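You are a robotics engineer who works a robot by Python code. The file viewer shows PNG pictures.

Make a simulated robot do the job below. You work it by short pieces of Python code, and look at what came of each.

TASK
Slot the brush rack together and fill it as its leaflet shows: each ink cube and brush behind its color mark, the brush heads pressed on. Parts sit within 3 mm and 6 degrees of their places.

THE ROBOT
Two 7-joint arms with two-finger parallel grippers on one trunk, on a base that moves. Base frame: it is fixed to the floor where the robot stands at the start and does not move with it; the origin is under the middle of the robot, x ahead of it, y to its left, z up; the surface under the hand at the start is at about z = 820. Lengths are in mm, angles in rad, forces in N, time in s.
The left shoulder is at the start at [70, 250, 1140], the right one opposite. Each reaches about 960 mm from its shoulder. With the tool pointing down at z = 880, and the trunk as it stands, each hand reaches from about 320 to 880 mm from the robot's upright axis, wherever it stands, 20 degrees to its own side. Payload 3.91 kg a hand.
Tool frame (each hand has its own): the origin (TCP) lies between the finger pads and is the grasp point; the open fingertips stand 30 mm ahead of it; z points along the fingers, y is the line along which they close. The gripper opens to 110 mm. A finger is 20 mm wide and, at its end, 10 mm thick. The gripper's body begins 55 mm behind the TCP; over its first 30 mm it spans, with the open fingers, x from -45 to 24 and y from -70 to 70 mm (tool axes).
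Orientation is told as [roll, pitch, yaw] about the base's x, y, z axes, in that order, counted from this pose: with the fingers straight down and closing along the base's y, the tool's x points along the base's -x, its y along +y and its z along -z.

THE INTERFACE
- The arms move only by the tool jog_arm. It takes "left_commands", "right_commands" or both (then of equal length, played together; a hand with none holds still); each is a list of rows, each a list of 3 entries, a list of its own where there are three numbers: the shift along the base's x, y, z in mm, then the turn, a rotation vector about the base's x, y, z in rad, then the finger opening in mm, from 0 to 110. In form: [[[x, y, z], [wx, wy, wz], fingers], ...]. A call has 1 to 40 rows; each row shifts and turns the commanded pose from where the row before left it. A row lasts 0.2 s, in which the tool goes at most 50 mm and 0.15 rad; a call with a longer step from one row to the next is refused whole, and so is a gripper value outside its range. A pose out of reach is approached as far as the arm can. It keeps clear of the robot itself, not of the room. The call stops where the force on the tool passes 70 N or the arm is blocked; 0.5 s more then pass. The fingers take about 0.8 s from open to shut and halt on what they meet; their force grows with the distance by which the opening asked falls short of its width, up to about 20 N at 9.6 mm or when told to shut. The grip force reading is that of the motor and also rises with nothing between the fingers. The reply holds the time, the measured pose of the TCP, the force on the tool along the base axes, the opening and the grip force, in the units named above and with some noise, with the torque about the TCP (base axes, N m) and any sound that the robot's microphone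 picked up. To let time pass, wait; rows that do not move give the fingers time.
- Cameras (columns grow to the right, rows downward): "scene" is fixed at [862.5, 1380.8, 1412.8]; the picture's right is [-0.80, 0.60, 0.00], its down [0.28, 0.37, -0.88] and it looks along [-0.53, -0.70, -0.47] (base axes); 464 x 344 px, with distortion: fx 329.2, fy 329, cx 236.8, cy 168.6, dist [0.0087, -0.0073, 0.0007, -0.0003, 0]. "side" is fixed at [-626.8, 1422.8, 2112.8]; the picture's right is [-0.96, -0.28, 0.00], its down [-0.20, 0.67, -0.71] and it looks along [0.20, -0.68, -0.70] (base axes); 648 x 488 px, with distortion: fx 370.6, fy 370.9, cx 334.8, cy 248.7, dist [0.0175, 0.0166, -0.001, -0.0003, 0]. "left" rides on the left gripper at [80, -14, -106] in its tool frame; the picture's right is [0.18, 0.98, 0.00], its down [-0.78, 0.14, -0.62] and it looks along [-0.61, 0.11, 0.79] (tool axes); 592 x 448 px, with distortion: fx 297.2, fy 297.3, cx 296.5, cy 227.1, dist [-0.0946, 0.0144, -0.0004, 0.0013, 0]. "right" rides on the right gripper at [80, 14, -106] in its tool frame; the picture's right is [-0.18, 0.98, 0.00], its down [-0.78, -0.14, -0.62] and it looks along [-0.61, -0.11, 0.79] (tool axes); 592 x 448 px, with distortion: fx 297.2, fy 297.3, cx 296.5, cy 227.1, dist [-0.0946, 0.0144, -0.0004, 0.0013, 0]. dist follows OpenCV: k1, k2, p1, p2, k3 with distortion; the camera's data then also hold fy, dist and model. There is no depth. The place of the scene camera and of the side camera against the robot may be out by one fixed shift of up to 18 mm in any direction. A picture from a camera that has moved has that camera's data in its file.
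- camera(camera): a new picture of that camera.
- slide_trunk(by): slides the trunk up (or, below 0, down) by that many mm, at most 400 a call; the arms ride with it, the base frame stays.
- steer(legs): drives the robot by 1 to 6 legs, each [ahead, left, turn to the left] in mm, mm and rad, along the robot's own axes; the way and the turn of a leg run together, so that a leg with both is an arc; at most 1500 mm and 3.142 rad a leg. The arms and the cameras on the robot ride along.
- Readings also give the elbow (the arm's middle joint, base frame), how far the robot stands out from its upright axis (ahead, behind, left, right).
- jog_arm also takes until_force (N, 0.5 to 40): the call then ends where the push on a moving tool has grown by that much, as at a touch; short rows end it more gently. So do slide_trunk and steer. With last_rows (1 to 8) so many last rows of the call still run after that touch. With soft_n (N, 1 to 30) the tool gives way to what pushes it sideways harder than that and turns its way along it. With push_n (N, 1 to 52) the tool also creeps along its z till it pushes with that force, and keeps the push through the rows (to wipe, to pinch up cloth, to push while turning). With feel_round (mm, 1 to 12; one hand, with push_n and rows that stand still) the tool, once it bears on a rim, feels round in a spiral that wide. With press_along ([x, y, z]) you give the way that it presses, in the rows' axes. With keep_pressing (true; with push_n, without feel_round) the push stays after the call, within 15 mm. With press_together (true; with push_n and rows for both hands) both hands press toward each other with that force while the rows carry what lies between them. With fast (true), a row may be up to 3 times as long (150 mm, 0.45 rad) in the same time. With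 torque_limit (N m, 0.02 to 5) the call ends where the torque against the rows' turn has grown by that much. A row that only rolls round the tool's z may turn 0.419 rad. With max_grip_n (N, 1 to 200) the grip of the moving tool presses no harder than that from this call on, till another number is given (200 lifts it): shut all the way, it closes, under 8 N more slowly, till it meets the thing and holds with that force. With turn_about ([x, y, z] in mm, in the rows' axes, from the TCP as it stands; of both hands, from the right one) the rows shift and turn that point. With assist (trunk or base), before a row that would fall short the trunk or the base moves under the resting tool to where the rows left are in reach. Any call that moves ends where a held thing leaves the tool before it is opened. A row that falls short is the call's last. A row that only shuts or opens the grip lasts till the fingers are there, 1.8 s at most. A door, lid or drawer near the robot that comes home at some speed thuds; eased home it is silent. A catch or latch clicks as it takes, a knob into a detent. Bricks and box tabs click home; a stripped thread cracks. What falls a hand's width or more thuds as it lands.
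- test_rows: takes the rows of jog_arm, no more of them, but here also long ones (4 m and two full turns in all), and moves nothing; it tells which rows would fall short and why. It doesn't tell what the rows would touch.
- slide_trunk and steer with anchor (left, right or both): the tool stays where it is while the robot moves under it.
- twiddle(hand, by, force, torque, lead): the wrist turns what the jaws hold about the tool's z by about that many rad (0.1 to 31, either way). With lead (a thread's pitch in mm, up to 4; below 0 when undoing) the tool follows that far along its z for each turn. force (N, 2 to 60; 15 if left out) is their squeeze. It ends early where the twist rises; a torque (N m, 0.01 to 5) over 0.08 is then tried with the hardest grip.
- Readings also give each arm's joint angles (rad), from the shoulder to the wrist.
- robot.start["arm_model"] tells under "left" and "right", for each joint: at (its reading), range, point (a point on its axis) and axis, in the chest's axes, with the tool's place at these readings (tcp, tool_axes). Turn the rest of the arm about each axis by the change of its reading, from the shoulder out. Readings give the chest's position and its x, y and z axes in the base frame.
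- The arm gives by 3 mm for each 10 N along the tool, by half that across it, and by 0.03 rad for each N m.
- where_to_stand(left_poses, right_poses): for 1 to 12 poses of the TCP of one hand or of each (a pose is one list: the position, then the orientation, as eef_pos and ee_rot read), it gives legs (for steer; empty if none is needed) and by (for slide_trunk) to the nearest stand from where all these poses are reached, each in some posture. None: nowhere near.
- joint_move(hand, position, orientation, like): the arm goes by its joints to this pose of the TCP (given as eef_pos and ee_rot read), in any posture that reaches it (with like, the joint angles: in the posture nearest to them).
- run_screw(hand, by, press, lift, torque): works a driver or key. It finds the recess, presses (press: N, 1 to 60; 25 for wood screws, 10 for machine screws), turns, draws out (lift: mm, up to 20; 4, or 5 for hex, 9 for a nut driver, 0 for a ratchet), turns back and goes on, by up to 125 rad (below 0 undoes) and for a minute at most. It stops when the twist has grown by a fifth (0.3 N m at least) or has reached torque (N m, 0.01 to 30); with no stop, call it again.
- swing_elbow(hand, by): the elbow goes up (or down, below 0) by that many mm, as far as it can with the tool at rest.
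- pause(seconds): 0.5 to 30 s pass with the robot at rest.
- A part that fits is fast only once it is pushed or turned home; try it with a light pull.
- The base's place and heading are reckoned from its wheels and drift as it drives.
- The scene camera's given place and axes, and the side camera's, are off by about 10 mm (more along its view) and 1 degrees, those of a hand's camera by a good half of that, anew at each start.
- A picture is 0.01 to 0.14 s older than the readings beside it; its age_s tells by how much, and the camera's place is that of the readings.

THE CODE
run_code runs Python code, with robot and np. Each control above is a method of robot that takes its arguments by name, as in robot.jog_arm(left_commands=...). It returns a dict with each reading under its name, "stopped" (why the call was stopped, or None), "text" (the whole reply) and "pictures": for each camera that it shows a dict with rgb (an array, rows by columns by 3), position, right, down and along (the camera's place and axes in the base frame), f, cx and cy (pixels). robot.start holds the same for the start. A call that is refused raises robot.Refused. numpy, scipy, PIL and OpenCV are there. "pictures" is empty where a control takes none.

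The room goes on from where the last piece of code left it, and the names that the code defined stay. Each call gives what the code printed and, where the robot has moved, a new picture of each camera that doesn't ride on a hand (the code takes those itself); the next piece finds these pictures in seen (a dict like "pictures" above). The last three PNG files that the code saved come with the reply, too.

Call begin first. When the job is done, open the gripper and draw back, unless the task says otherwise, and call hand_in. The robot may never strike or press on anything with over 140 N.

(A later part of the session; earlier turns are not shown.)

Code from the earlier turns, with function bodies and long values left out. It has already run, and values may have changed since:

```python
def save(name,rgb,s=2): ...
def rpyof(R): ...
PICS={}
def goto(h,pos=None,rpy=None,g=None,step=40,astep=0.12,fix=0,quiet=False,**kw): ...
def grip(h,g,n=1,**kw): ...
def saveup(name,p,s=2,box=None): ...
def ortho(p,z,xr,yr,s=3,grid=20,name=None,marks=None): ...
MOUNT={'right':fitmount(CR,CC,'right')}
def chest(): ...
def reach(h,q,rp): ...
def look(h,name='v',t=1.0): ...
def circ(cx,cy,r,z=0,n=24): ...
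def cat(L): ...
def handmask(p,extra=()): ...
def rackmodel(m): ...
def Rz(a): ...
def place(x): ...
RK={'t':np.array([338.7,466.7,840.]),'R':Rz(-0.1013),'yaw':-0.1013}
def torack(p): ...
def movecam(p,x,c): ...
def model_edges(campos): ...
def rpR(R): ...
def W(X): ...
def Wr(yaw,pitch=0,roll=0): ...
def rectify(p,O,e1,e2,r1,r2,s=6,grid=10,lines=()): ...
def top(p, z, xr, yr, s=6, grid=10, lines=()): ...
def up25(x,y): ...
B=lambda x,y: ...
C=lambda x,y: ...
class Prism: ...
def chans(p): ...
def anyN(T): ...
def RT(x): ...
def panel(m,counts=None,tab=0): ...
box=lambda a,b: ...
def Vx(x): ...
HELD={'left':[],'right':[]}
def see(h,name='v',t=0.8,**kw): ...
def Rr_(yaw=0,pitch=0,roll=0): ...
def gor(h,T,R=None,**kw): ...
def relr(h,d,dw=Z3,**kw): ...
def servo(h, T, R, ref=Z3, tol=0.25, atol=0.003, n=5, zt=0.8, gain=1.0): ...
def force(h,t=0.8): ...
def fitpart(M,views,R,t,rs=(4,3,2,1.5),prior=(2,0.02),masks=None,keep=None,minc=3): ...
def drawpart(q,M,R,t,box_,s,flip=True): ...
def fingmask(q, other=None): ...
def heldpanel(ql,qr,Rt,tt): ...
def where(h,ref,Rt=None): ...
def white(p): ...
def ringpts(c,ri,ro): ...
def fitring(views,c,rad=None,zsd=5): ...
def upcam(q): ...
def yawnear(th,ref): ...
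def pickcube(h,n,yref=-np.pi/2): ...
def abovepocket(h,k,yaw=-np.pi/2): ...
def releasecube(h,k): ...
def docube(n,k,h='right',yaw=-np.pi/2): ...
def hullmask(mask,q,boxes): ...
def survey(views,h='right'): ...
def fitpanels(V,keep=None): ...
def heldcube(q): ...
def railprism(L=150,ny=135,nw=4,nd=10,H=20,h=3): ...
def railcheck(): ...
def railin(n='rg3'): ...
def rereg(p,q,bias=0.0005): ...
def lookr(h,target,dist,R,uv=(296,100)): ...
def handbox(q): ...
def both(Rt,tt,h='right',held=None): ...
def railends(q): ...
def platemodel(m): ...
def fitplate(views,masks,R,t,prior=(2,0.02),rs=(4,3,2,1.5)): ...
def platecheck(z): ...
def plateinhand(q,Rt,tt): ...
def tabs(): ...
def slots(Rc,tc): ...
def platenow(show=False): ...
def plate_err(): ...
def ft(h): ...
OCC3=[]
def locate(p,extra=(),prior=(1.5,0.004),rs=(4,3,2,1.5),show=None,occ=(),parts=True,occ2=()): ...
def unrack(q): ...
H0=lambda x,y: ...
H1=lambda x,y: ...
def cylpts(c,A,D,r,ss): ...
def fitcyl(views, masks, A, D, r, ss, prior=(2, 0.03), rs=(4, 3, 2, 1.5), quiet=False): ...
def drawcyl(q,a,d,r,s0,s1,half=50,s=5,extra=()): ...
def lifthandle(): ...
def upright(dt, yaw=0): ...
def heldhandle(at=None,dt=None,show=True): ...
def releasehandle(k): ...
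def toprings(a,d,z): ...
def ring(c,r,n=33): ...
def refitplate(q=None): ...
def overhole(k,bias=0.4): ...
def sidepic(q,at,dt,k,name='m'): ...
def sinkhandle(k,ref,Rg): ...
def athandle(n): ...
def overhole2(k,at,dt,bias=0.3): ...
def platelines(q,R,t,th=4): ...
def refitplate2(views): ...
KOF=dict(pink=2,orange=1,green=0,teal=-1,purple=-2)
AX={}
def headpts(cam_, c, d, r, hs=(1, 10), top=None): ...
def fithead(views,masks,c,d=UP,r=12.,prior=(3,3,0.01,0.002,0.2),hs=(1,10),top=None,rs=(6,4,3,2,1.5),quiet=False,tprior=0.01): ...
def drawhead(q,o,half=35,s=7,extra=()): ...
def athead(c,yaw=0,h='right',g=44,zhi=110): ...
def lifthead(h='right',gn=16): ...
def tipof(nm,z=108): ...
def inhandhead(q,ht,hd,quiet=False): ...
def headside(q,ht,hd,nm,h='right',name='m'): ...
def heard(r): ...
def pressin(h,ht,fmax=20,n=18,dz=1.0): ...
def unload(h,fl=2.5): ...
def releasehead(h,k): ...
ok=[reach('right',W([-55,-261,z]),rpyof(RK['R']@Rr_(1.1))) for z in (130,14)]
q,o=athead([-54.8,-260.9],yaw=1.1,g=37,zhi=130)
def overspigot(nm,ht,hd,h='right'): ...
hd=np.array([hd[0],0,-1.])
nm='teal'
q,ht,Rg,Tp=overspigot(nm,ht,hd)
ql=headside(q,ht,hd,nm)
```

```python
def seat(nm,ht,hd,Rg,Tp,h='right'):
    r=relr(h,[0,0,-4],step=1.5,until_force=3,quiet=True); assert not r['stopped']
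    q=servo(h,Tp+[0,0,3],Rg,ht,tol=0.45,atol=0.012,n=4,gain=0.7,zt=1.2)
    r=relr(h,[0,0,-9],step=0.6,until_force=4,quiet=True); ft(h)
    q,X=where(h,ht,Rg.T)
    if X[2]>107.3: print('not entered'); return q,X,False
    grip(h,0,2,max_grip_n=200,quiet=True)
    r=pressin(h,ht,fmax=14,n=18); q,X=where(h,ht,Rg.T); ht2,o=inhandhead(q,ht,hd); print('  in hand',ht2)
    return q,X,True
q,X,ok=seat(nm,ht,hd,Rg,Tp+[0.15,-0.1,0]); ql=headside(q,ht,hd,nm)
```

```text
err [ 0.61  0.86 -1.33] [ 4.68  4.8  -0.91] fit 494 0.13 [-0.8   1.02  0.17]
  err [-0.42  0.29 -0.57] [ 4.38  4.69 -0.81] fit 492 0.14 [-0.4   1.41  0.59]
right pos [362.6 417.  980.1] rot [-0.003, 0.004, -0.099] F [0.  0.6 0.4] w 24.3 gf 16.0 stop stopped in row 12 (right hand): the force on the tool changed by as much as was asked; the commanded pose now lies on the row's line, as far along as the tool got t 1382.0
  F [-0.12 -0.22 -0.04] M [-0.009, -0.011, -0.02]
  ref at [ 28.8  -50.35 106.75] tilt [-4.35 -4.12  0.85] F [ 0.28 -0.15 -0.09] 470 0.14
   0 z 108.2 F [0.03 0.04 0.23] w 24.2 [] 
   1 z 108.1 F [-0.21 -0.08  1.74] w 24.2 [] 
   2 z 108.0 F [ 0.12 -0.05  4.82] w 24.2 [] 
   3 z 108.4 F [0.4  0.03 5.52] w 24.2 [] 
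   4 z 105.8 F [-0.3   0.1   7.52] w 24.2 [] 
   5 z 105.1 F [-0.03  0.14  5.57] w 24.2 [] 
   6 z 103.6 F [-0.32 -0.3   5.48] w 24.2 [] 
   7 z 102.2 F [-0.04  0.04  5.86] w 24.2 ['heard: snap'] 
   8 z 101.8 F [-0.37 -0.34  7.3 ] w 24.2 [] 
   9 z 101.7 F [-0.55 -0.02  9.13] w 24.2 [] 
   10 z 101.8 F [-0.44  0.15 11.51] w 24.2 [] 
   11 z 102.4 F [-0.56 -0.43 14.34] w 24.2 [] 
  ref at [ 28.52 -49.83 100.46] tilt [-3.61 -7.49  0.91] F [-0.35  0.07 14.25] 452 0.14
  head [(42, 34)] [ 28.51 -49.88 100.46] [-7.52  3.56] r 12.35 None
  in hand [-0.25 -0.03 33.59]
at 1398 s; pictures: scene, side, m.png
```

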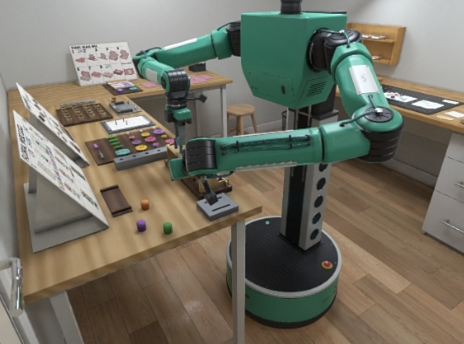

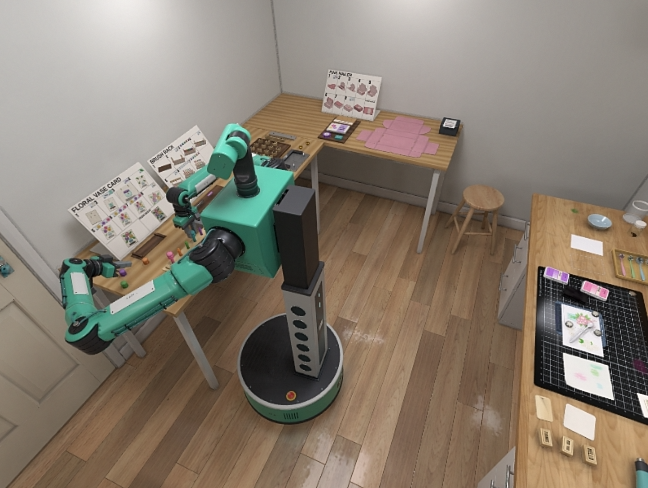

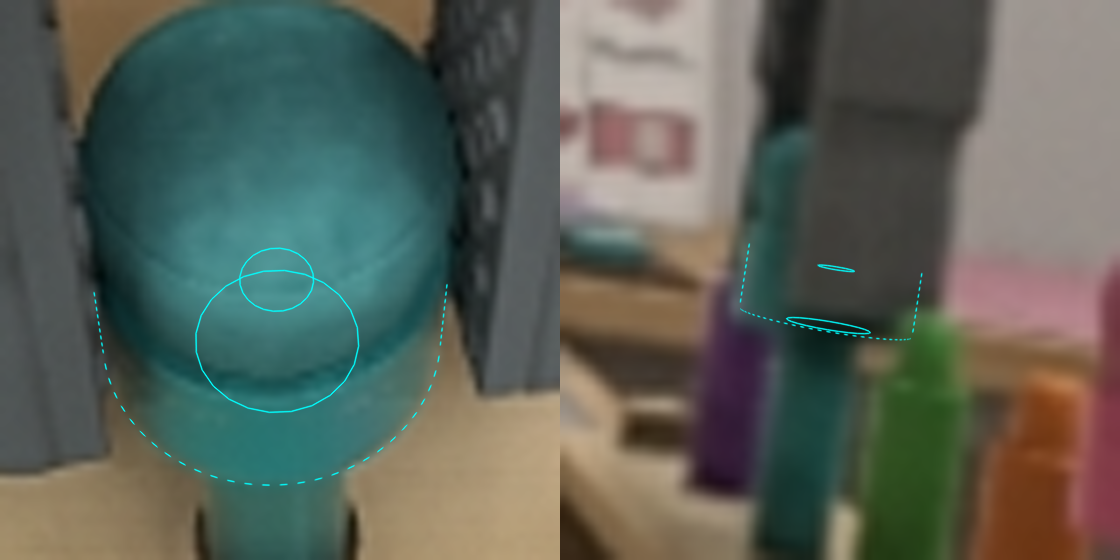

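```python
releasehead('right',-1)
q=see('right'); ql=see('left',name='o',t=0,occ2=handbox(q))
o=fithead([q,ql],[handmask(q),handmask(ql)],[28,-50,100],r=12.4,prior=(2,2,2,0.01,0.05),rs=(3,2,1.5))
save('m',np.hstack([drawhead(q,o,28,10),drawhead(ql,o,28,10)]),1)
gor('right',[10,-250,240],Rr_(0),step=30,quiet=True); goto('right',[330,60,1120],[0,0,0],quiet=True)
gor('left',[150,220,200],Rr_(-np.pi/2-0.15,-0.95),step=15,quiet=True)
print(reach('left',W([190,170,190]),rpyof(RK['R']@Rr_(0))))
gor('left',[190,170,190],Rr_(0),g=44,step=20,astep=0.1)
q=torack(look('left','v',0.8)); HP={}
for nm_,c in dict(orange=(220,95),purple=(259,192),green=(202,226)).items():
    HP[nm_]=fithead([q],[handmask(q)],[c[0],c[1],-20],r=12.4,prior=(8,8,0.01,0.001,0.1),rs=(8,6,4,3,2,1.5))
save('b',np.hstack([drawhead(q,o,30,7) for o in HP.values()]),1); saveup('a',PICS['v'],2)
```

```text
back 2.5 [-0.23  0.28  7.35] []
   back 1.755 [-0.08 -0.23  2.44] []
  F [-0.05  0.18  0.06] M [-0.011, 0.009, 0.0]
  head [(44, 35), (42, 23)] [ 28.08 -50.19 100.46] [ 4.66 -4.34] r 12.37 None
True
left pos [ 544.7  622.2 1028.9] rot [0.006, 0.002, -0.1] F [-0.2 -0.7  0. ] w 44.3 gf 0.0 stop None t 1418.2
  head [(39, 36)] [222.98  92.64 -20.  ] [-0.01 -0.01] r 12.42 None
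  head [(46, 46)] [265.61 189.07 -20.  ] [0.   0.01] r 12.4 None
  head [(46, 42)] [207.33 239.42 -20.  ] [-0.  0.] r 12.45 None
at 1419 s; pictures: scene, side, m.png, b.png, a.png
```

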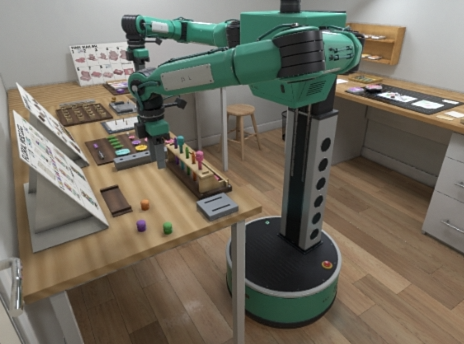

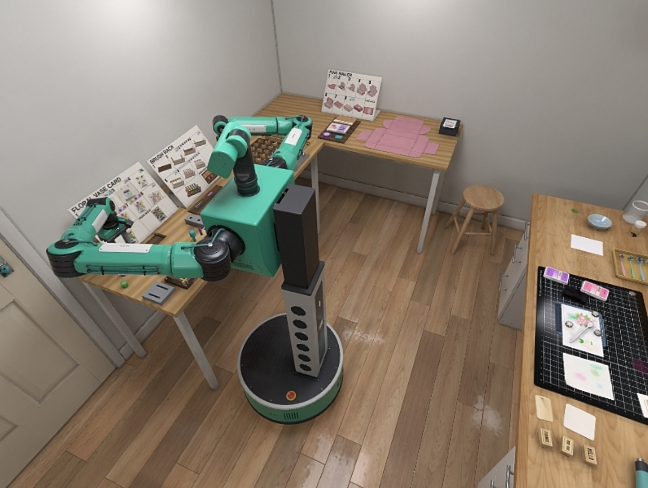

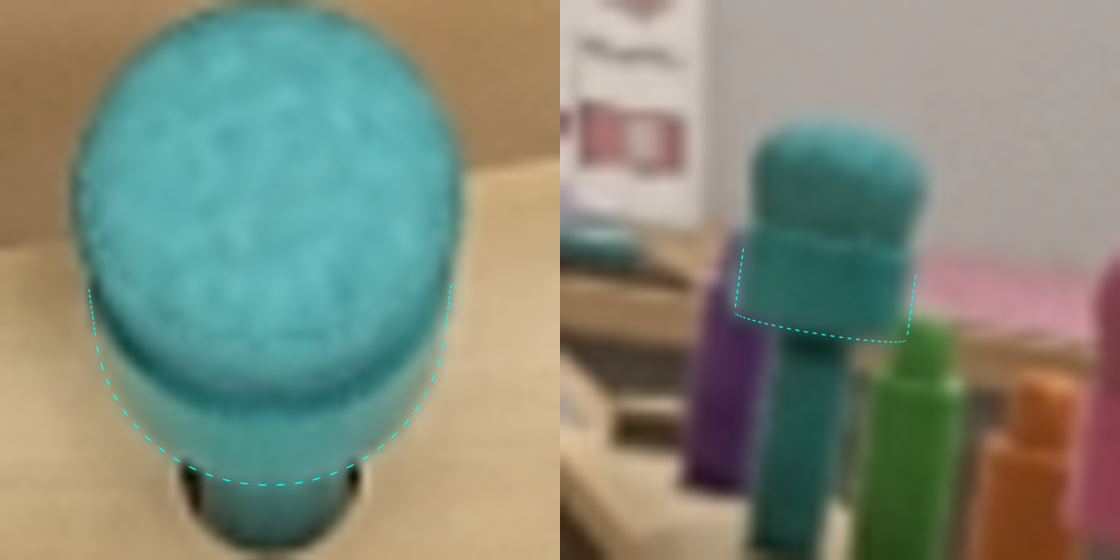

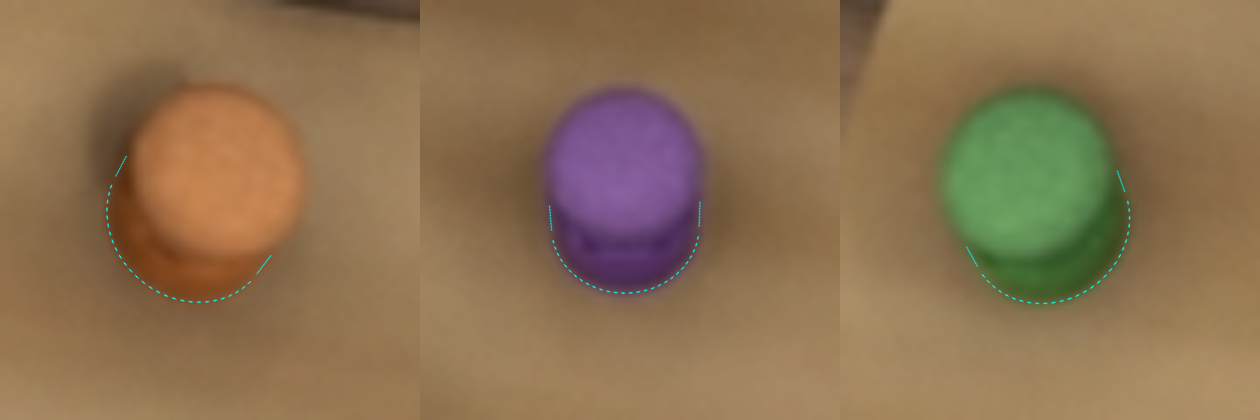

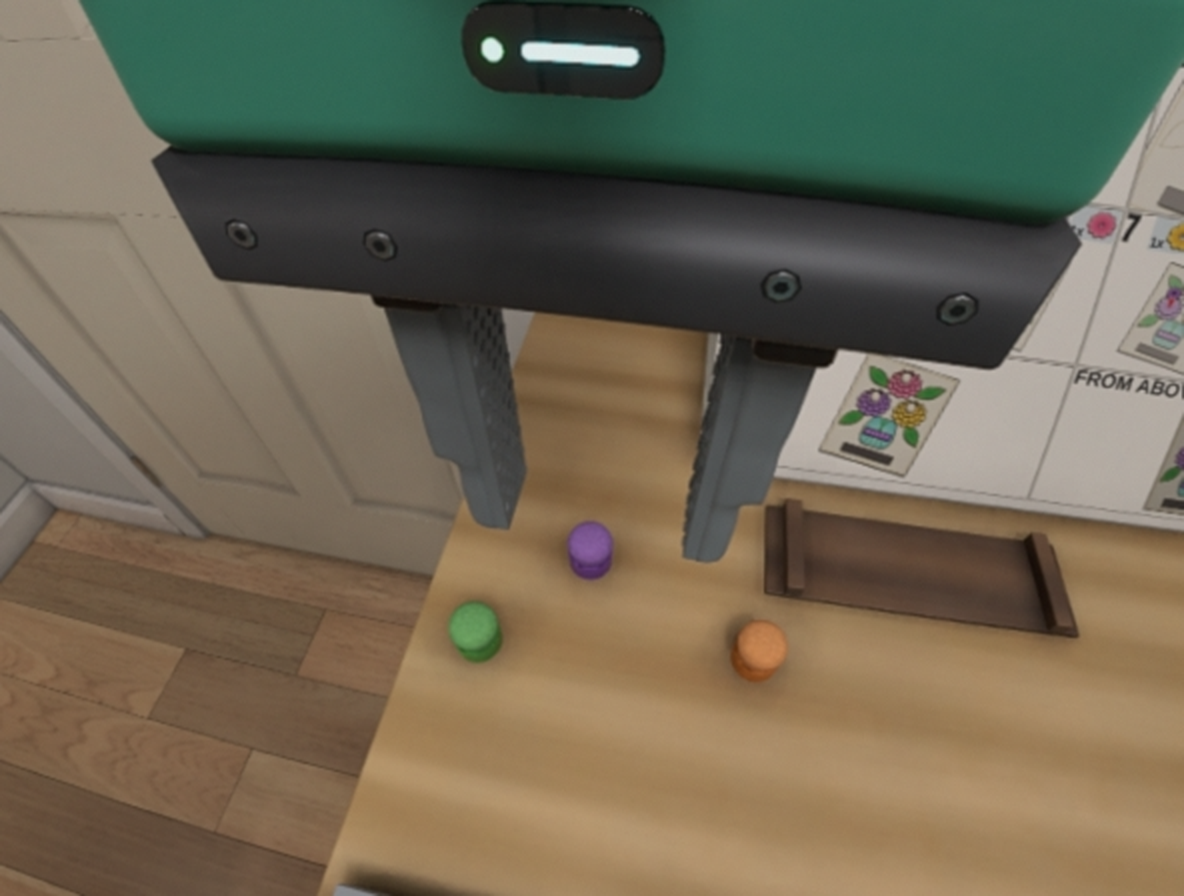

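```python
print([reach('left',W(T),rpyof(RK['R']@Rr_(0))) for T in ([266,189,14],[28,-100,135],[28,-100,200])])
q,o=athead(HP['purple'][0],h='left',g=42,zhi=130); saveup('a',PICS['v'],2)
```

```text
[True, True, True]
  head [(46, 39)] [266.02 189.43 -20.  ] [ 0.01 -0.02] r 12.38 None
  head [(46, 37)] [264.83 189.86 -20.  ] [-0.02  0.06] r 12.43 None
  off [-1.43 -0.19 -2.6 ] tilt [-2.73  3.5   3.62]
  head [(46, 41)] [264.72 189.2  -20.  ] [ 0.   -0.07] r 12.48 None
  off [ 0.09 -1.06 -0.83] tilt [-1.96  3.23  2.8 ]
  head [(46, 45)] [265.82 189.19 -20.  ] [-0.02  0.03] r 12.5 None
  off [0.3  0.42 0.66] tilt [-2.05  3.72  2.59]
at 1430 s; pictures: scene, side, m.png, a.png
```

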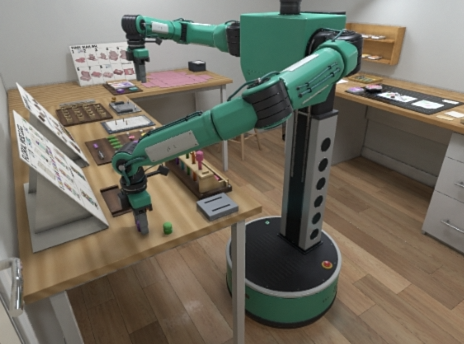

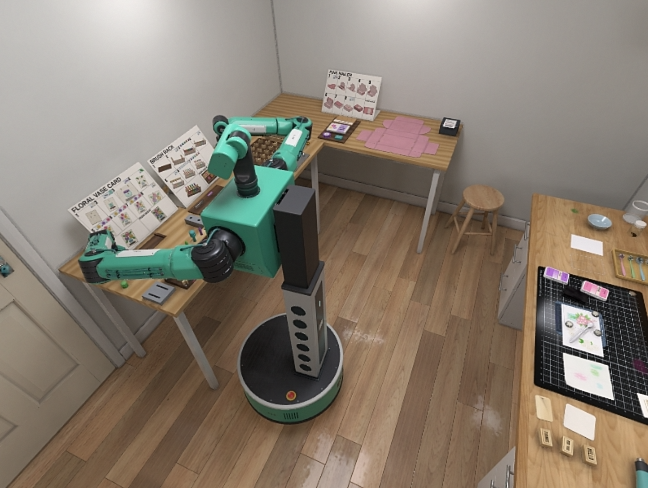

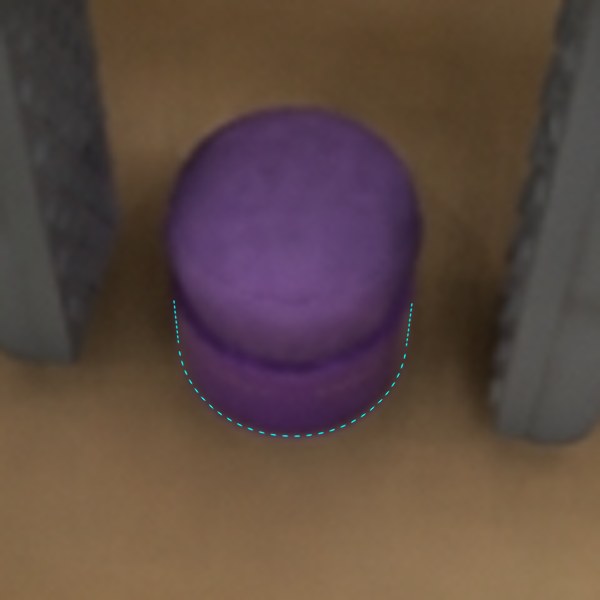

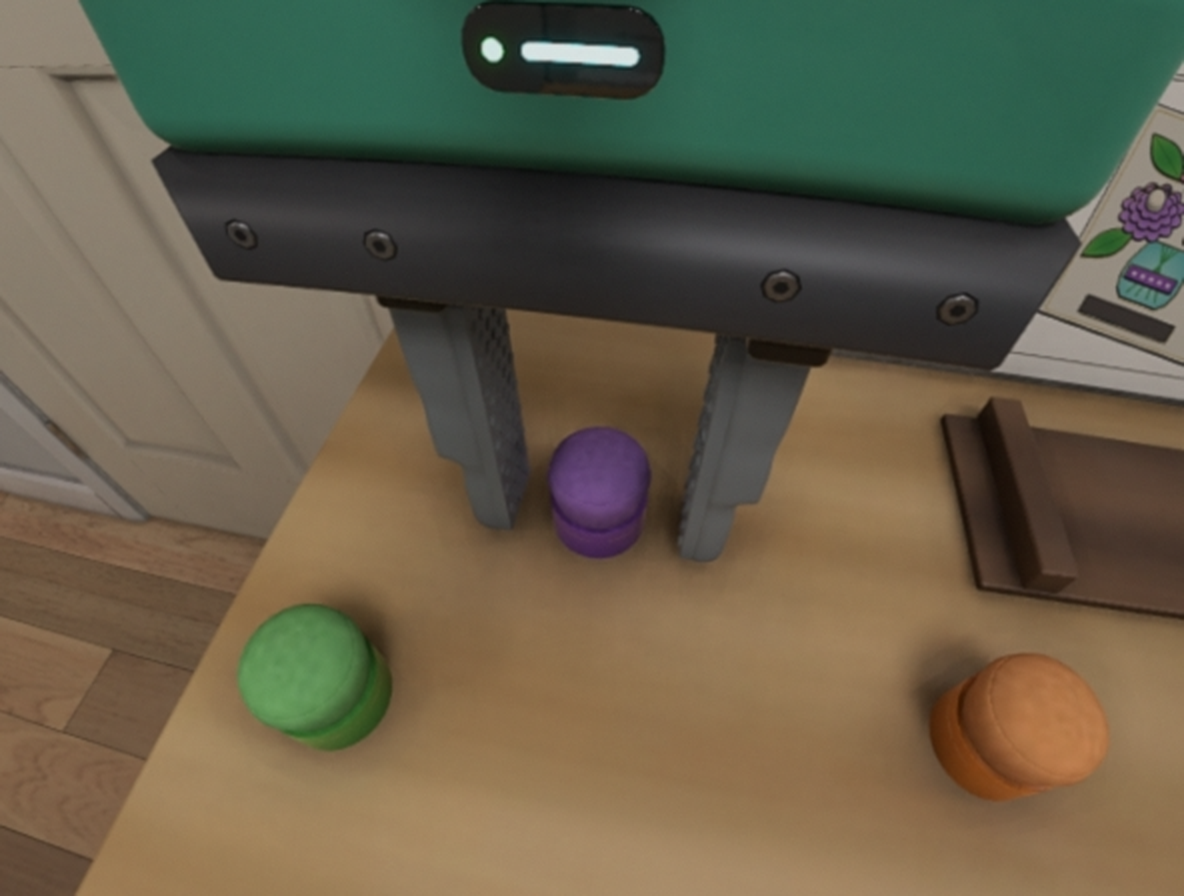

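```python
ht,hd=lifthead('left'); hd=np.array([hd[0],0,-1.])
gor('left',[120,60,210],Rr_(0),step=25,quiet=True); gor('left',[28,-100,205],Rr_(0),step=25,quiet=True)
nm='purple'; q,ht,Rg,Tp=overspigot(nm,ht,hd,'left')
for yw in (np.pi/2+0.1,np.pi/2-0.2,1.1):
    print(yw,reach('right',W([100,-290,160]),rpyof(RK['R']@Rr_(yw,-0.95))))
saveup('a',PICS['v'],2)
```

```text
left pos [622.5 632.4 854.2] rot [-0.004, 0.001, -0.1] F [-0.7  0.3  0.3] w 24.2 gf 15.0 stop None t 1432.0
  F [ 0.09 -0.02  0.02] M [0.002, -0.02, 0.04]
  head [(20, 20)] [265.1  188.09 -20.  ] [0.   0.01] r 12.4 None
  in hand [-0.18 -0.04 33.79] [ 0.73 -3.94]
  cyl [(58, 51)] [ 28.16 -99.46  85.  ] [12.47 -5.77] r [5.7]
  tip was [ 28.4 -99.6 108. ] now [ 28.45 -99.59 108.  ]
  err [ 0.59  0.01 -2.62] [-6.54  4.31 -0.59] fit 580 0.13 [0.52 0.82 0.59]
  err [ 0.45 -0.04 -1.07] [-1.5   3.13 -5.37] fit 572 0.14 [-0.31  0.62 -0.22]
  head [(44, 31)] [ 27.99 -99.8  116.07] [-3.13 -1.47] r 12.41 None
  in hand [-0.18 -0.04 33.79] [-0.23 -0.28 33.79]
right hand would fall short: row 5, 6, 7, 8, 9, 10, 11, 12, 13, 14, 15 (row 5: joint 7 at its end (1 is at the shoulder); short by 10.0 mm and 0.105 rad; another posture of the arm reaches the last pose; with assist the robot looks for a place from which the rows are in reach)
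1.6707963267948966 False
right hand would fall short: row 5, 6, 7, 8, 9, 10, 11, 12, 13 (row 5: joint 7 at its end (1 is at the shoulder); short by 7.0 mm and 0.07 rad; another posture of the arm reaches the last pose; with assist the robot looks for a place from which the rows are in reach)
1.3707963267948966 False
right hand would fall short: row 6, 7, 8, 9, 10, 11, 12 (row 6: joint 7 at its end (1 is at the shoulder); short by 6.0 mm and 0.052 rad; another posture of the arm reaches the last pose; with assist the robot looks for a place from which the rows are in reach)
1.1 False
at 1446 s; pictures: scene, side, a.png
```

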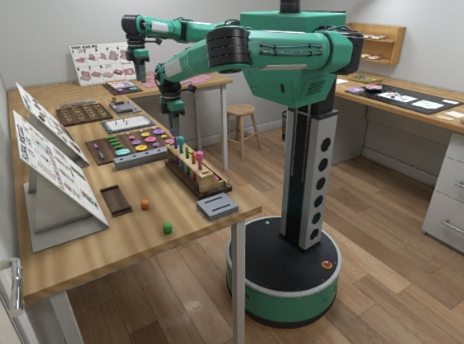

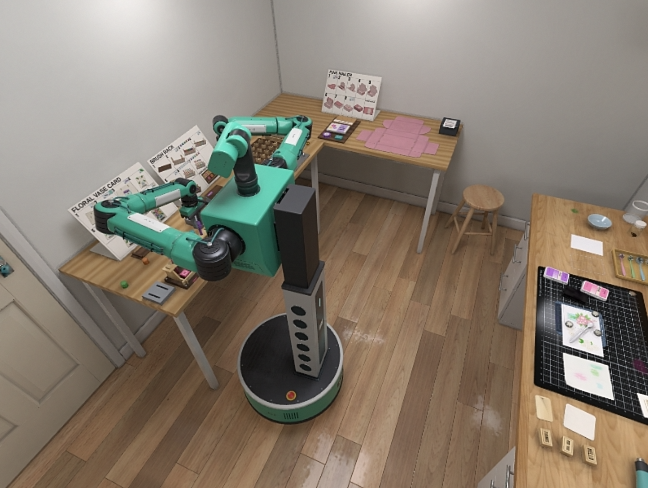

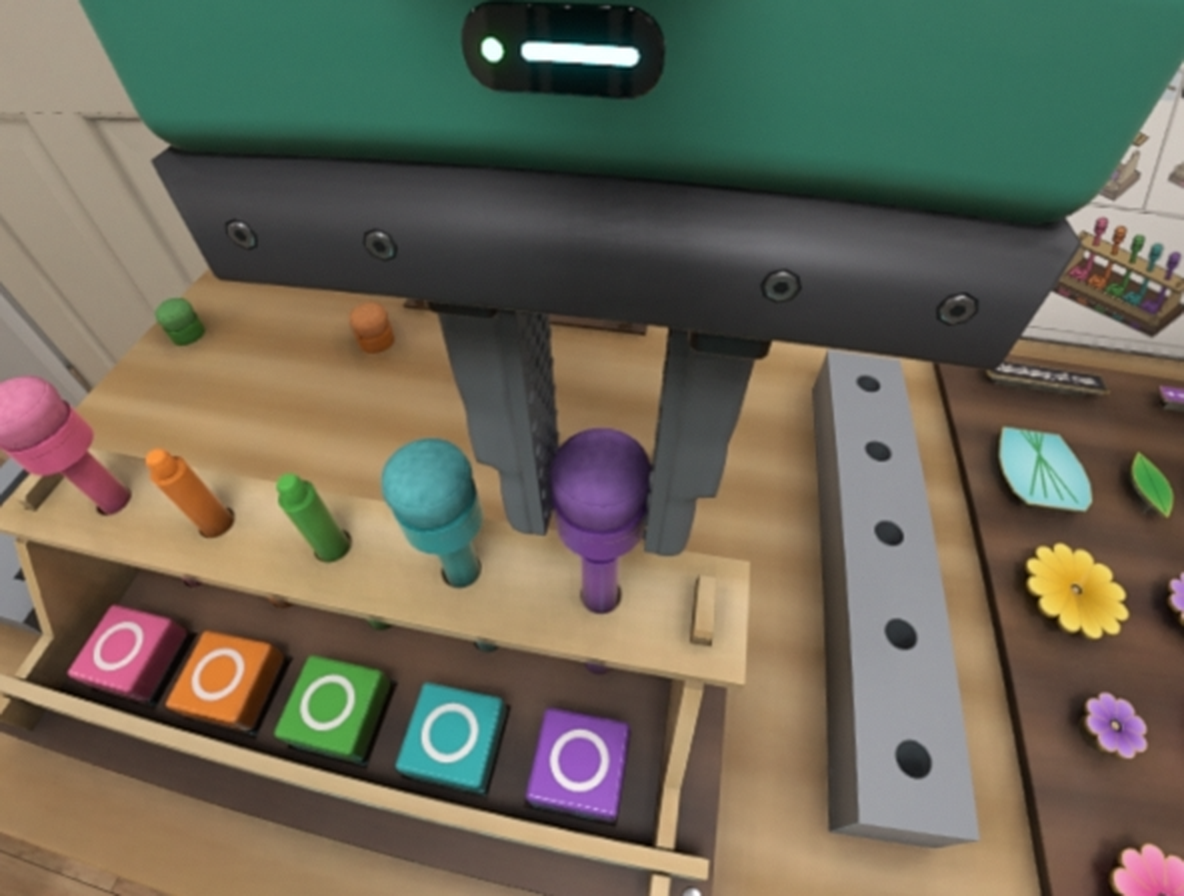

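```python
q,X,ok=seat(nm,ht,hd,Rg,Tp+[-0.1,0,0],'left'); save('m',drawhead(q,(X,q['R']@hd,12.4,(1,10),None),60,6),1)
```

```text
err [ 0.03  0.42 -0.53] [-1.46  4.83 -5.53] fit 564 0.14 [ 0.63  1.34 -0.05]
left pos [358.6 367.8 978.7] rot [0.001, -0.003, -0.095] F [0.  0.1 0.6] w 24.2 gf 15.8 stop stopped in row 14 (left hand): the force on the tool changed by as much as was asked; the commanded pose now lies on the row's line, as far along as the tool got t 1451.6
  F [-0.13 -0.04  0.19] M [-0.001, 0.01, 0.0]
  ref at [  28.14 -100.15  106.2 ] tilt [ 1.42 -5.05  5.56] F [ 0.02  0.04 -0.13] 536 0.14
   0 z 106.1 F [-0.28 -0.09  1.8 ] w 24.1 [] 
   1 z 106.7 F [-0.27 -0.01  4.41] w 24.1 [] 
   2 z 105.6 F [-0.08  0.45  4.85] w 24.1 [] 
   3 z 105.6 F [ 0.22 -0.42  6.02] w 24.1 [] 
   4 z 105.7 F [0.03 0.14 6.52] w 24.1 [] 
   5 z 101.7 F [-0.13  0.23  6.71] w 24.1 [] 
   6 z 102.2 F [0.1  0.23 5.97] w 24.1 [] 
   7 z 100.7 F [ 0.06 -0.07  6.16] w 24.1 ['heard: snap'] 
   8 z 100.3 F [-0.22  0.02  7.56] w 24.1 [] 
   9 z 100.3 F [-0.14  0.01 10.06] w 24.1 [] 
   10 z 99.5 F [-0.06 -0.01 10.06] w 24.1 [] 
   11 z 99.4 F [-0.08 -0.04 12.38] w 24.1 [] 
   12 z 99.3 F [-0.11  0.14 16.28] w 24.1 [] 
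  ref at [  27.85 -100.63   99.86] tilt [-1.55 -9.25  5.71] F [-0.06 -0.03 16.33] 523 0.13
  head [(42, 33)] [  27.82 -100.47   99.86] [-9.27  1.51] r 12.42 None
  in hand [-0.2  -0.12 33.79]
at 1469 s; pictures: scene, side, m.png
```

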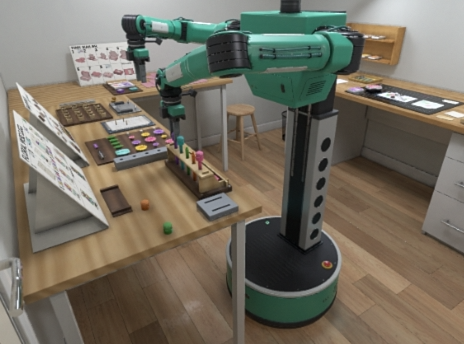

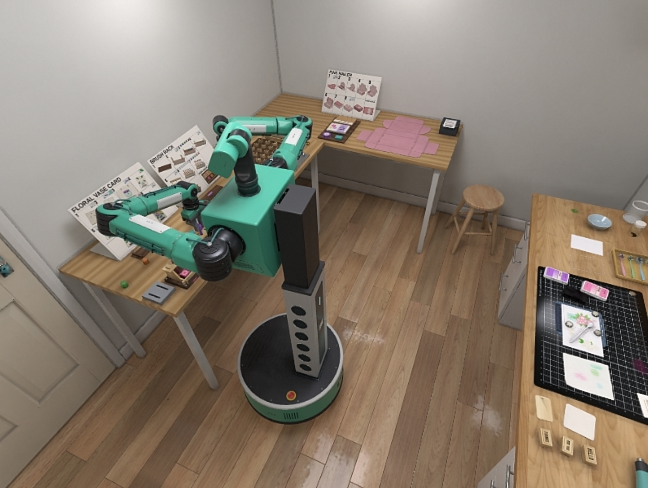

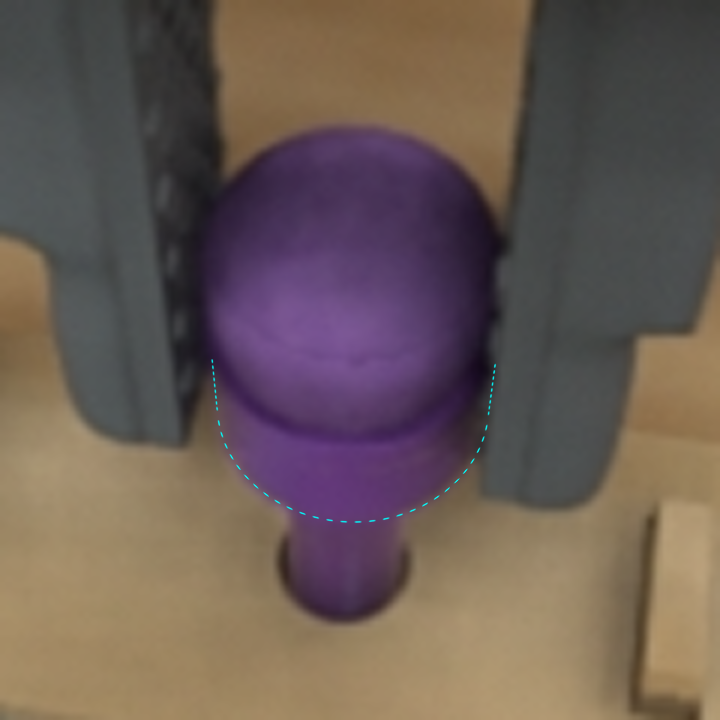

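```python
def releasehead(h,k):
    unload(h); grip(h,28,2,quiet=True); grip(h,33,2,quiet=True); ft(h)
    HELD[h]=[]; OCC3.append(box((14,50*k-14,99),(42,50*k+14,130)))
    r=relr(h,[0,0,36],step=4,until_force=3,quiet=True); assert not r['stopped']
    r=relr(h,[0,0,35],step=12,quiet=True)
releasehead('left',-2)
q=see('left'); saveup('b',PICS['v'],2)
gor('left',[130,80,210],Rr_(0),step=30,quiet=True); gor('left',[207,239,190],Rr_(0),step=30,quiet=True)
q,o=athead(HP['green'][0],h='left',g=42,zhi=130); saveup('a',PICS['v'],2)
```

```text
back 2.5 [-0.38 -0.04 12.4 ] []
   back 2.5 [0.12 0.29 5.18] []
   back 1.1039999999999999 [-0.2   0.02  2.75] []
   back 0.5 [ 0.05 -0.08  0.16] []
  F [-0.27  0.14 -0.18] M [0.012, -0.019, 0.0]
  head [(46, 41)] [206.63 239.29 -20.  ] [-0.    0.02] r 12.4 None
  head [(44, 39)] [205.85 240.22 -20.  ] [-0.02 -0.01] r 12.56 None
  off [ 0.72 -1.31 -0.94] tilt [-1.77 -0.15 -1.3 ]
  head [(45, 36)] [207.76 240.41 -20.  ] [-0.02  0.06] r 12.37 None
  off [-0.3  -0.45 -0.78] tilt [-2.16 -0.67 -1.24]
at 1492 s; pictures: scene, side, b.png, m.png, a.png
```

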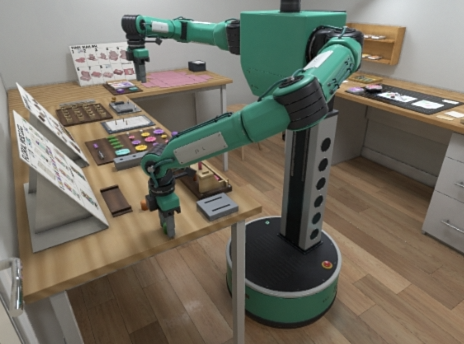

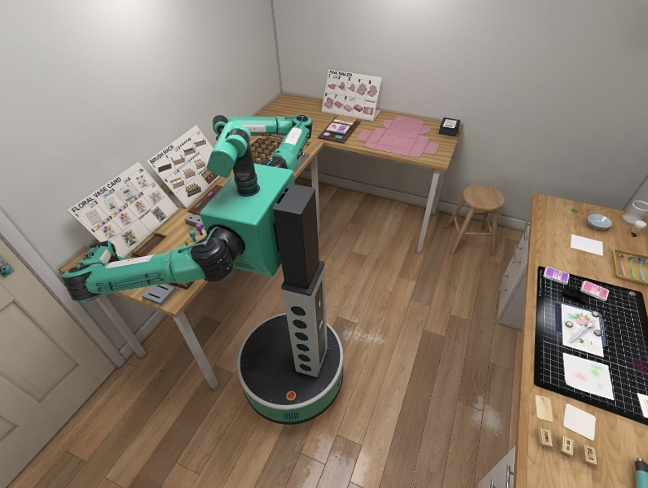

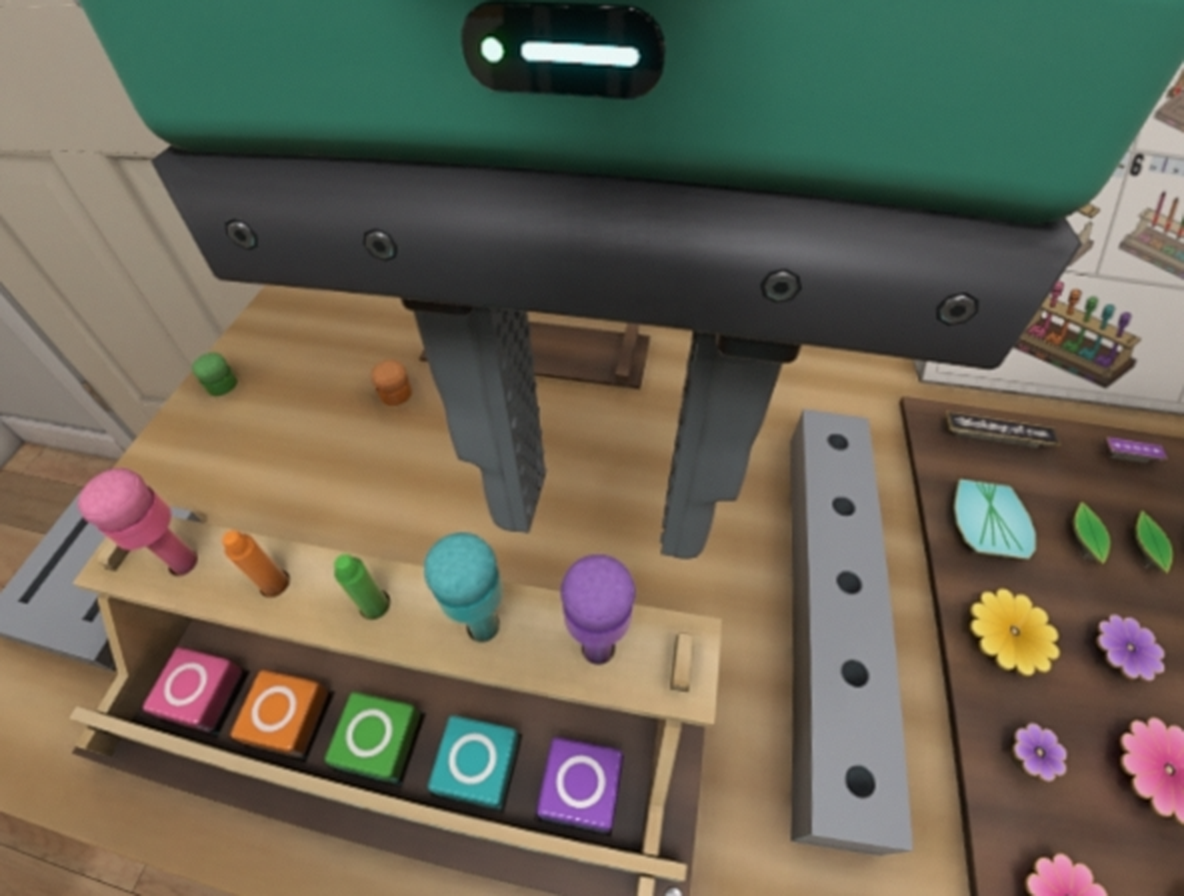

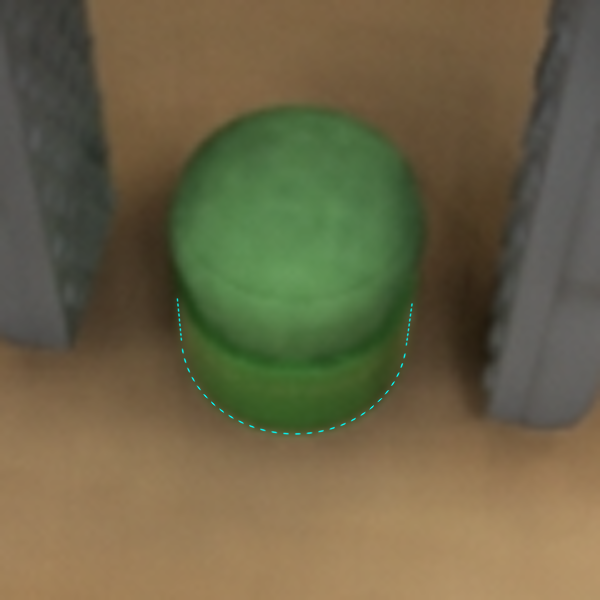

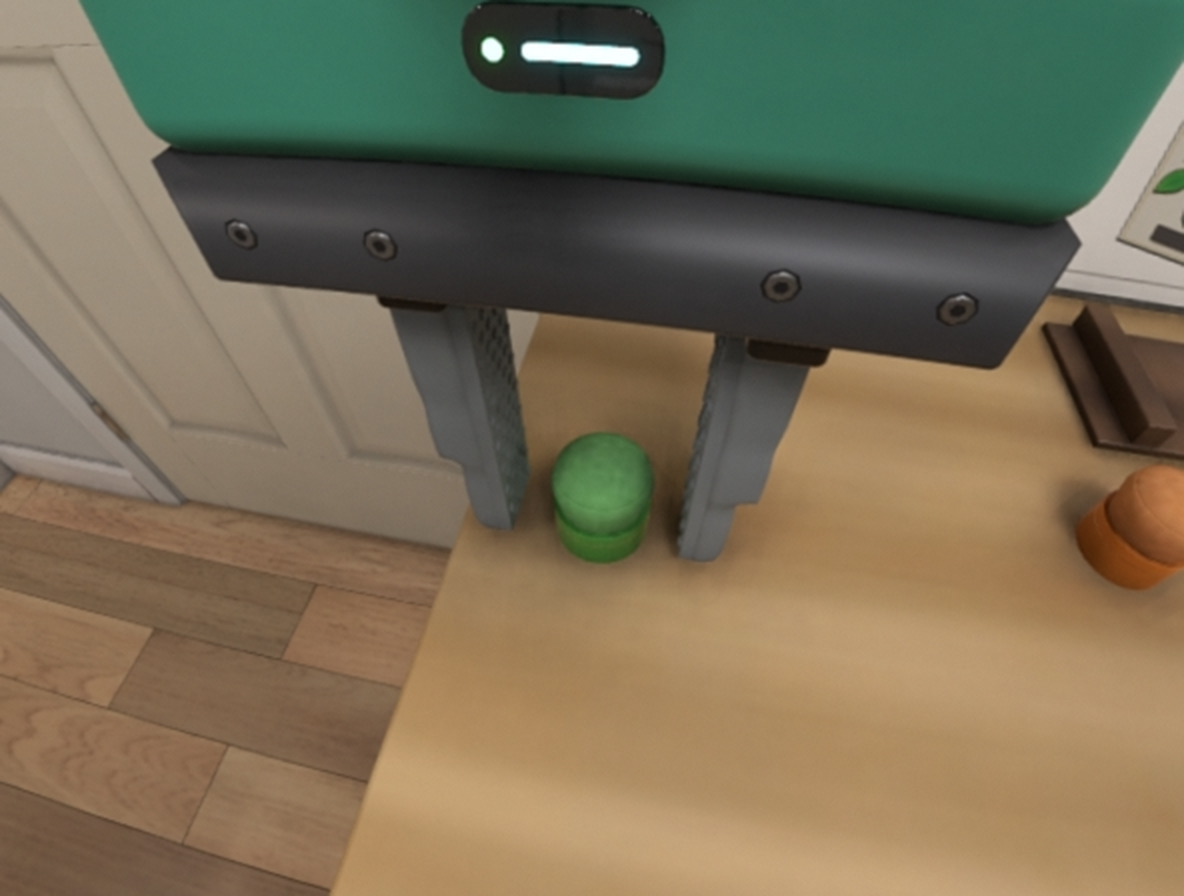

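```python
ht,hd=lifthead('left'); hd=np.array([hd[0],0,-1.])
gor('left',[120,110,210],Rr_(0),step=25,quiet=True); gor('left',[28,0,205],Rr_(0),step=25,quiet=True)
nm='green'; q,ht,Rg,Tp=overspigot(nm,ht,hd,'left'); a,d=AX[nm]
save('m',drawhead(q,(q['T']+q['R']@ht,q['R']@hd,12.4,(1,10),None),60,6,toprings(a,d,[(70,6),(100,6)])),1)
```

```text
left pos [569.1 689.9 855.6] rot [0.001, 0.003, -0.099] F [-0.6  0.2  0.5] w 24.7 gf 14.9 stop None t 1493.5
  F [-0.21  0.21 -0.09] M [0.011, -0.009, 0.01]
  head [(21, 20)] [207.24 240.25 -20.  ] [0.   0.01] r 12.4 None
  in hand [-0.12 -0.01 35.62] [4.29 0.64]
  cyl [(53, 39)] [27.58 -0.15 85.  ] [ 10.21 -12.41] r [5.69]
  tip was [ 27.75  -0.33 108.  ] now [ 27.82  -0.44 107.99]
  err [-1.22 -1.3  -2.55] [-2.18  0.57 -0.51] fit 570 0.11 [-0.52  0.83  0.57]
  err [-0.2  -0.25 -0.69] [-1.74  1.56 -0.46] fit 588 0.11 [0.16 1.09 1.09]
  head [(46, 26)] [ 27.95  -0.18 115.69] [-1.57 -1.75] r 12.37 None
  in hand [-0.12 -0.01 35.62] [-0.12 -0.12 35.62]
at 1508 s; pictures: scene, side, m.png
```

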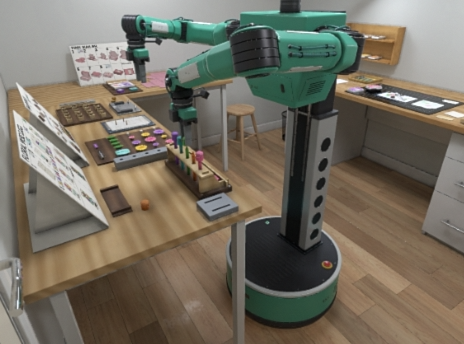

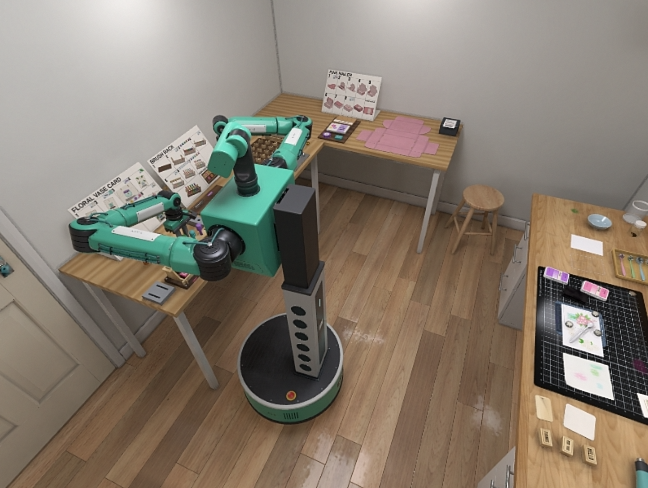

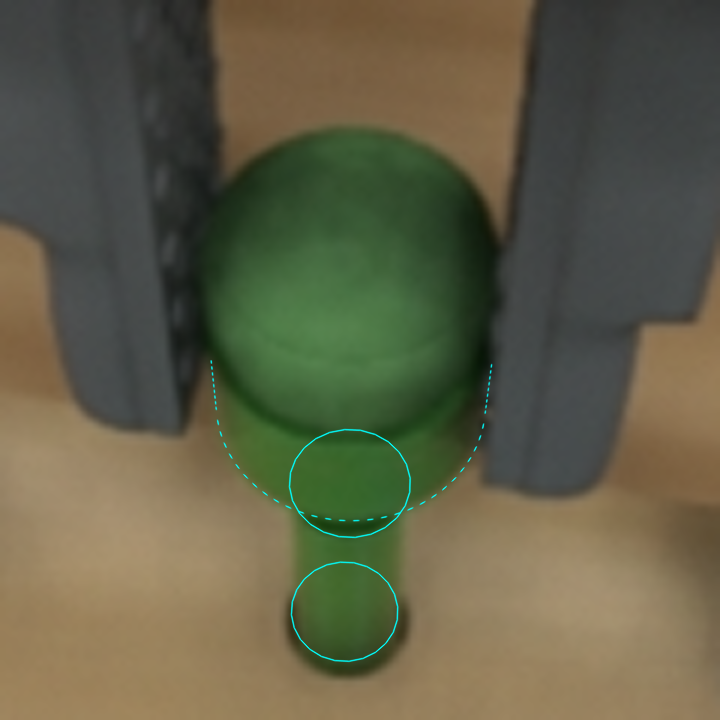

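```python
ct=MOUNT['left'][0]; ht=ct+(ht-ct)*(35.0-ct[2])/(ht[2]-ct[2]); print(ht)
q,X,ok=seat(nm,ht,hd,Rg,Tp+[0,-0.2,0],'left'); save('m',drawhead(q,(X,q['R']@hd,12.4,(1,10),None),60,6),1)
```

```text
[ 0.24 -0.18 35.  ]
  err [ 1.05 -0.42 -1.83] [-2.07  1.23 -0.6 ] fit 589 0.11 [-0.15  0.45  0.85]
  err [ 0.49  0.07 -0.56] [-1.79  0.35 -0.36] fit 578 0.11 [-0.26  1.04  1.07]
  err [0.21 0.46 0.31] [-1.78  0.38 -0.45] fit 570 0.11 [-0.98  0.78  1.5 ]
  err [-0.57 -0.05  0.17] [-1.79  0.59 -0.57] fit 572 0.11 [-0.63  1.2   0.9 ]
  err [-0.02 -0.21  0.06] [-1.76  0.87 -0.38] fit 591 0.11 [-0.62  1.21  0.86]
left pos [368.5 466.2 980.4] rot [0.002, 0.005, -0.098] F [-0.2  0.1 -1.2] w 24.7 gf 15.2 stop stopped in row 12 (left hand): the force on the tool changed by as much as was asked; the commanded pose now lies on the row's line, as far along as the tool got t 1517.3
  F [ 0.17 -0.12  0.22] M [0.0, 0.0, 0.02]
  ref at [ 27.69  -0.79 106.49] tilt [ 1.85 -1.16  0.5 ] F [ 0.02 -0.18 -0.44] 573 0.11
   0 z 104.8 F [-0.03  0.05  0.88] w 24.3 [] 
   1 z 104.6 F [0.09 0.03 4.49] w 24.3 [] 
   2 z 104.4 F [ 0.24 -0.12  5.31] w 24.3 [] 
   3 z 105.2 F [ 0.01 -0.08  6.37] w 24.3 [] 
   4 z 103.4 F [0.02 0.35 7.61] w 24.3 [] 
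   5 z 102.1 F [0.18 0.23 6.25] w 24.3 [] 
   6 z 101.7 F [-0.01 -0.43  6.46] w 24.3 [] 
   7 z 100.0 F [0.06 0.13 5.71] w 24.3 ['heard: snap'] 
   8 z 99.5 F [-0.21 -0.12  8.05] w 24.3 [] 
   9 z 99.5 F [-0.14 -0.14  9.37] w 24.3 [] 
   10 z 100.2 F [-0.13  0.12 13.7 ] w 24.3 [] 
   11 z 100.2 F [-0.14  0.15 16.24] w 24.3 [] 
  ref at [ 28.04  -1.08 100.3 ] tilt [ 1.27 -1.91  0.87] F [ 0.02  0.2  16.12] 573 0.11
  head [(41, 26)] [ 28.09  -1.2  100.3 ] [-1.92 -1.26] r 12.39 None
  in hand [ 0.2 -0.3 35. ]
at 1535 s; pictures: scene, side, m.png
```

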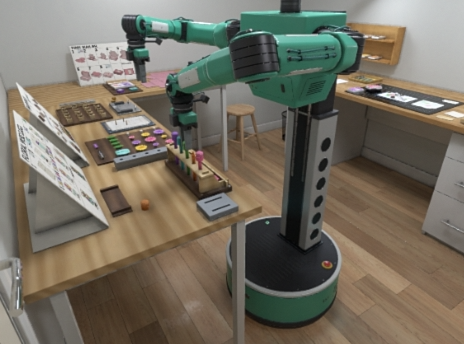

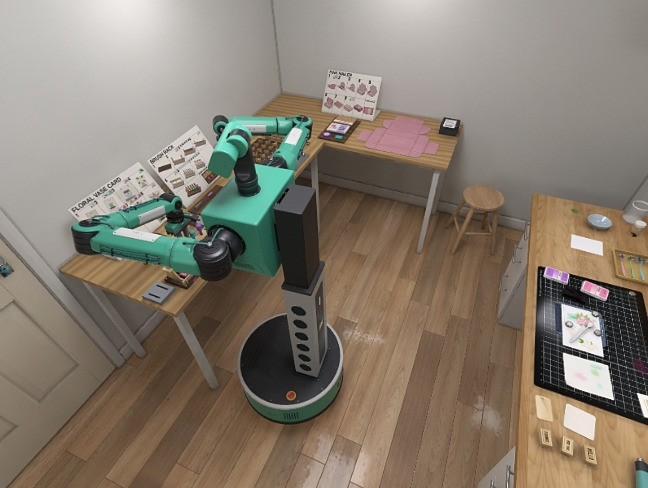

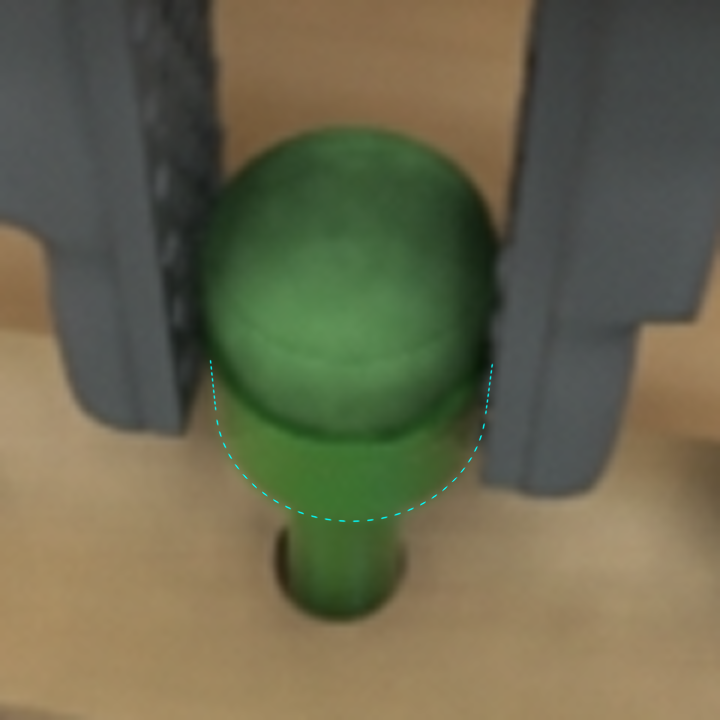

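```python
releasehead('left',0)
gor('left',[223,93,200],Rr_(0),step=30,quiet=True)
q,o=athead(HP['orange'][0],h='left',g=42,zhi=130); saveup('a',PICS['v'],2)
```

```text
back 2.5 [ 0.1  -0.28 11.89] []
   back 2.5 [-0.24  0.02  4.75] []
   back 0.975 [-0.33 -0.14  2.75] []
   back 0.5 [ 0.33 -0.08  2.4 ] []
  F [-0.2  -0.19 -0.03] M [0.008, 0.021, -0.01]
  head [(46, 37)] [221.62  93.08 -20.  ] [ 0.   -0.03] r 12.37 None
  head [(46, 36)] [221.14  92.94 -20.  ] [-0.02  0.03] r 12.31 None
  off [-1.72  0.02 -4.12] tilt [-0.43 -2.61  8.24]
  head [(46, 40)] [222.31  93.25 -20.  ] [-0.03  0.01] r 12.39 None
  off [ 0.31 -0.44 -0.51] tilt [-1.2  -3.34  7.53]
at 1555 s; pictures: scene, side, m.png, a.png
```

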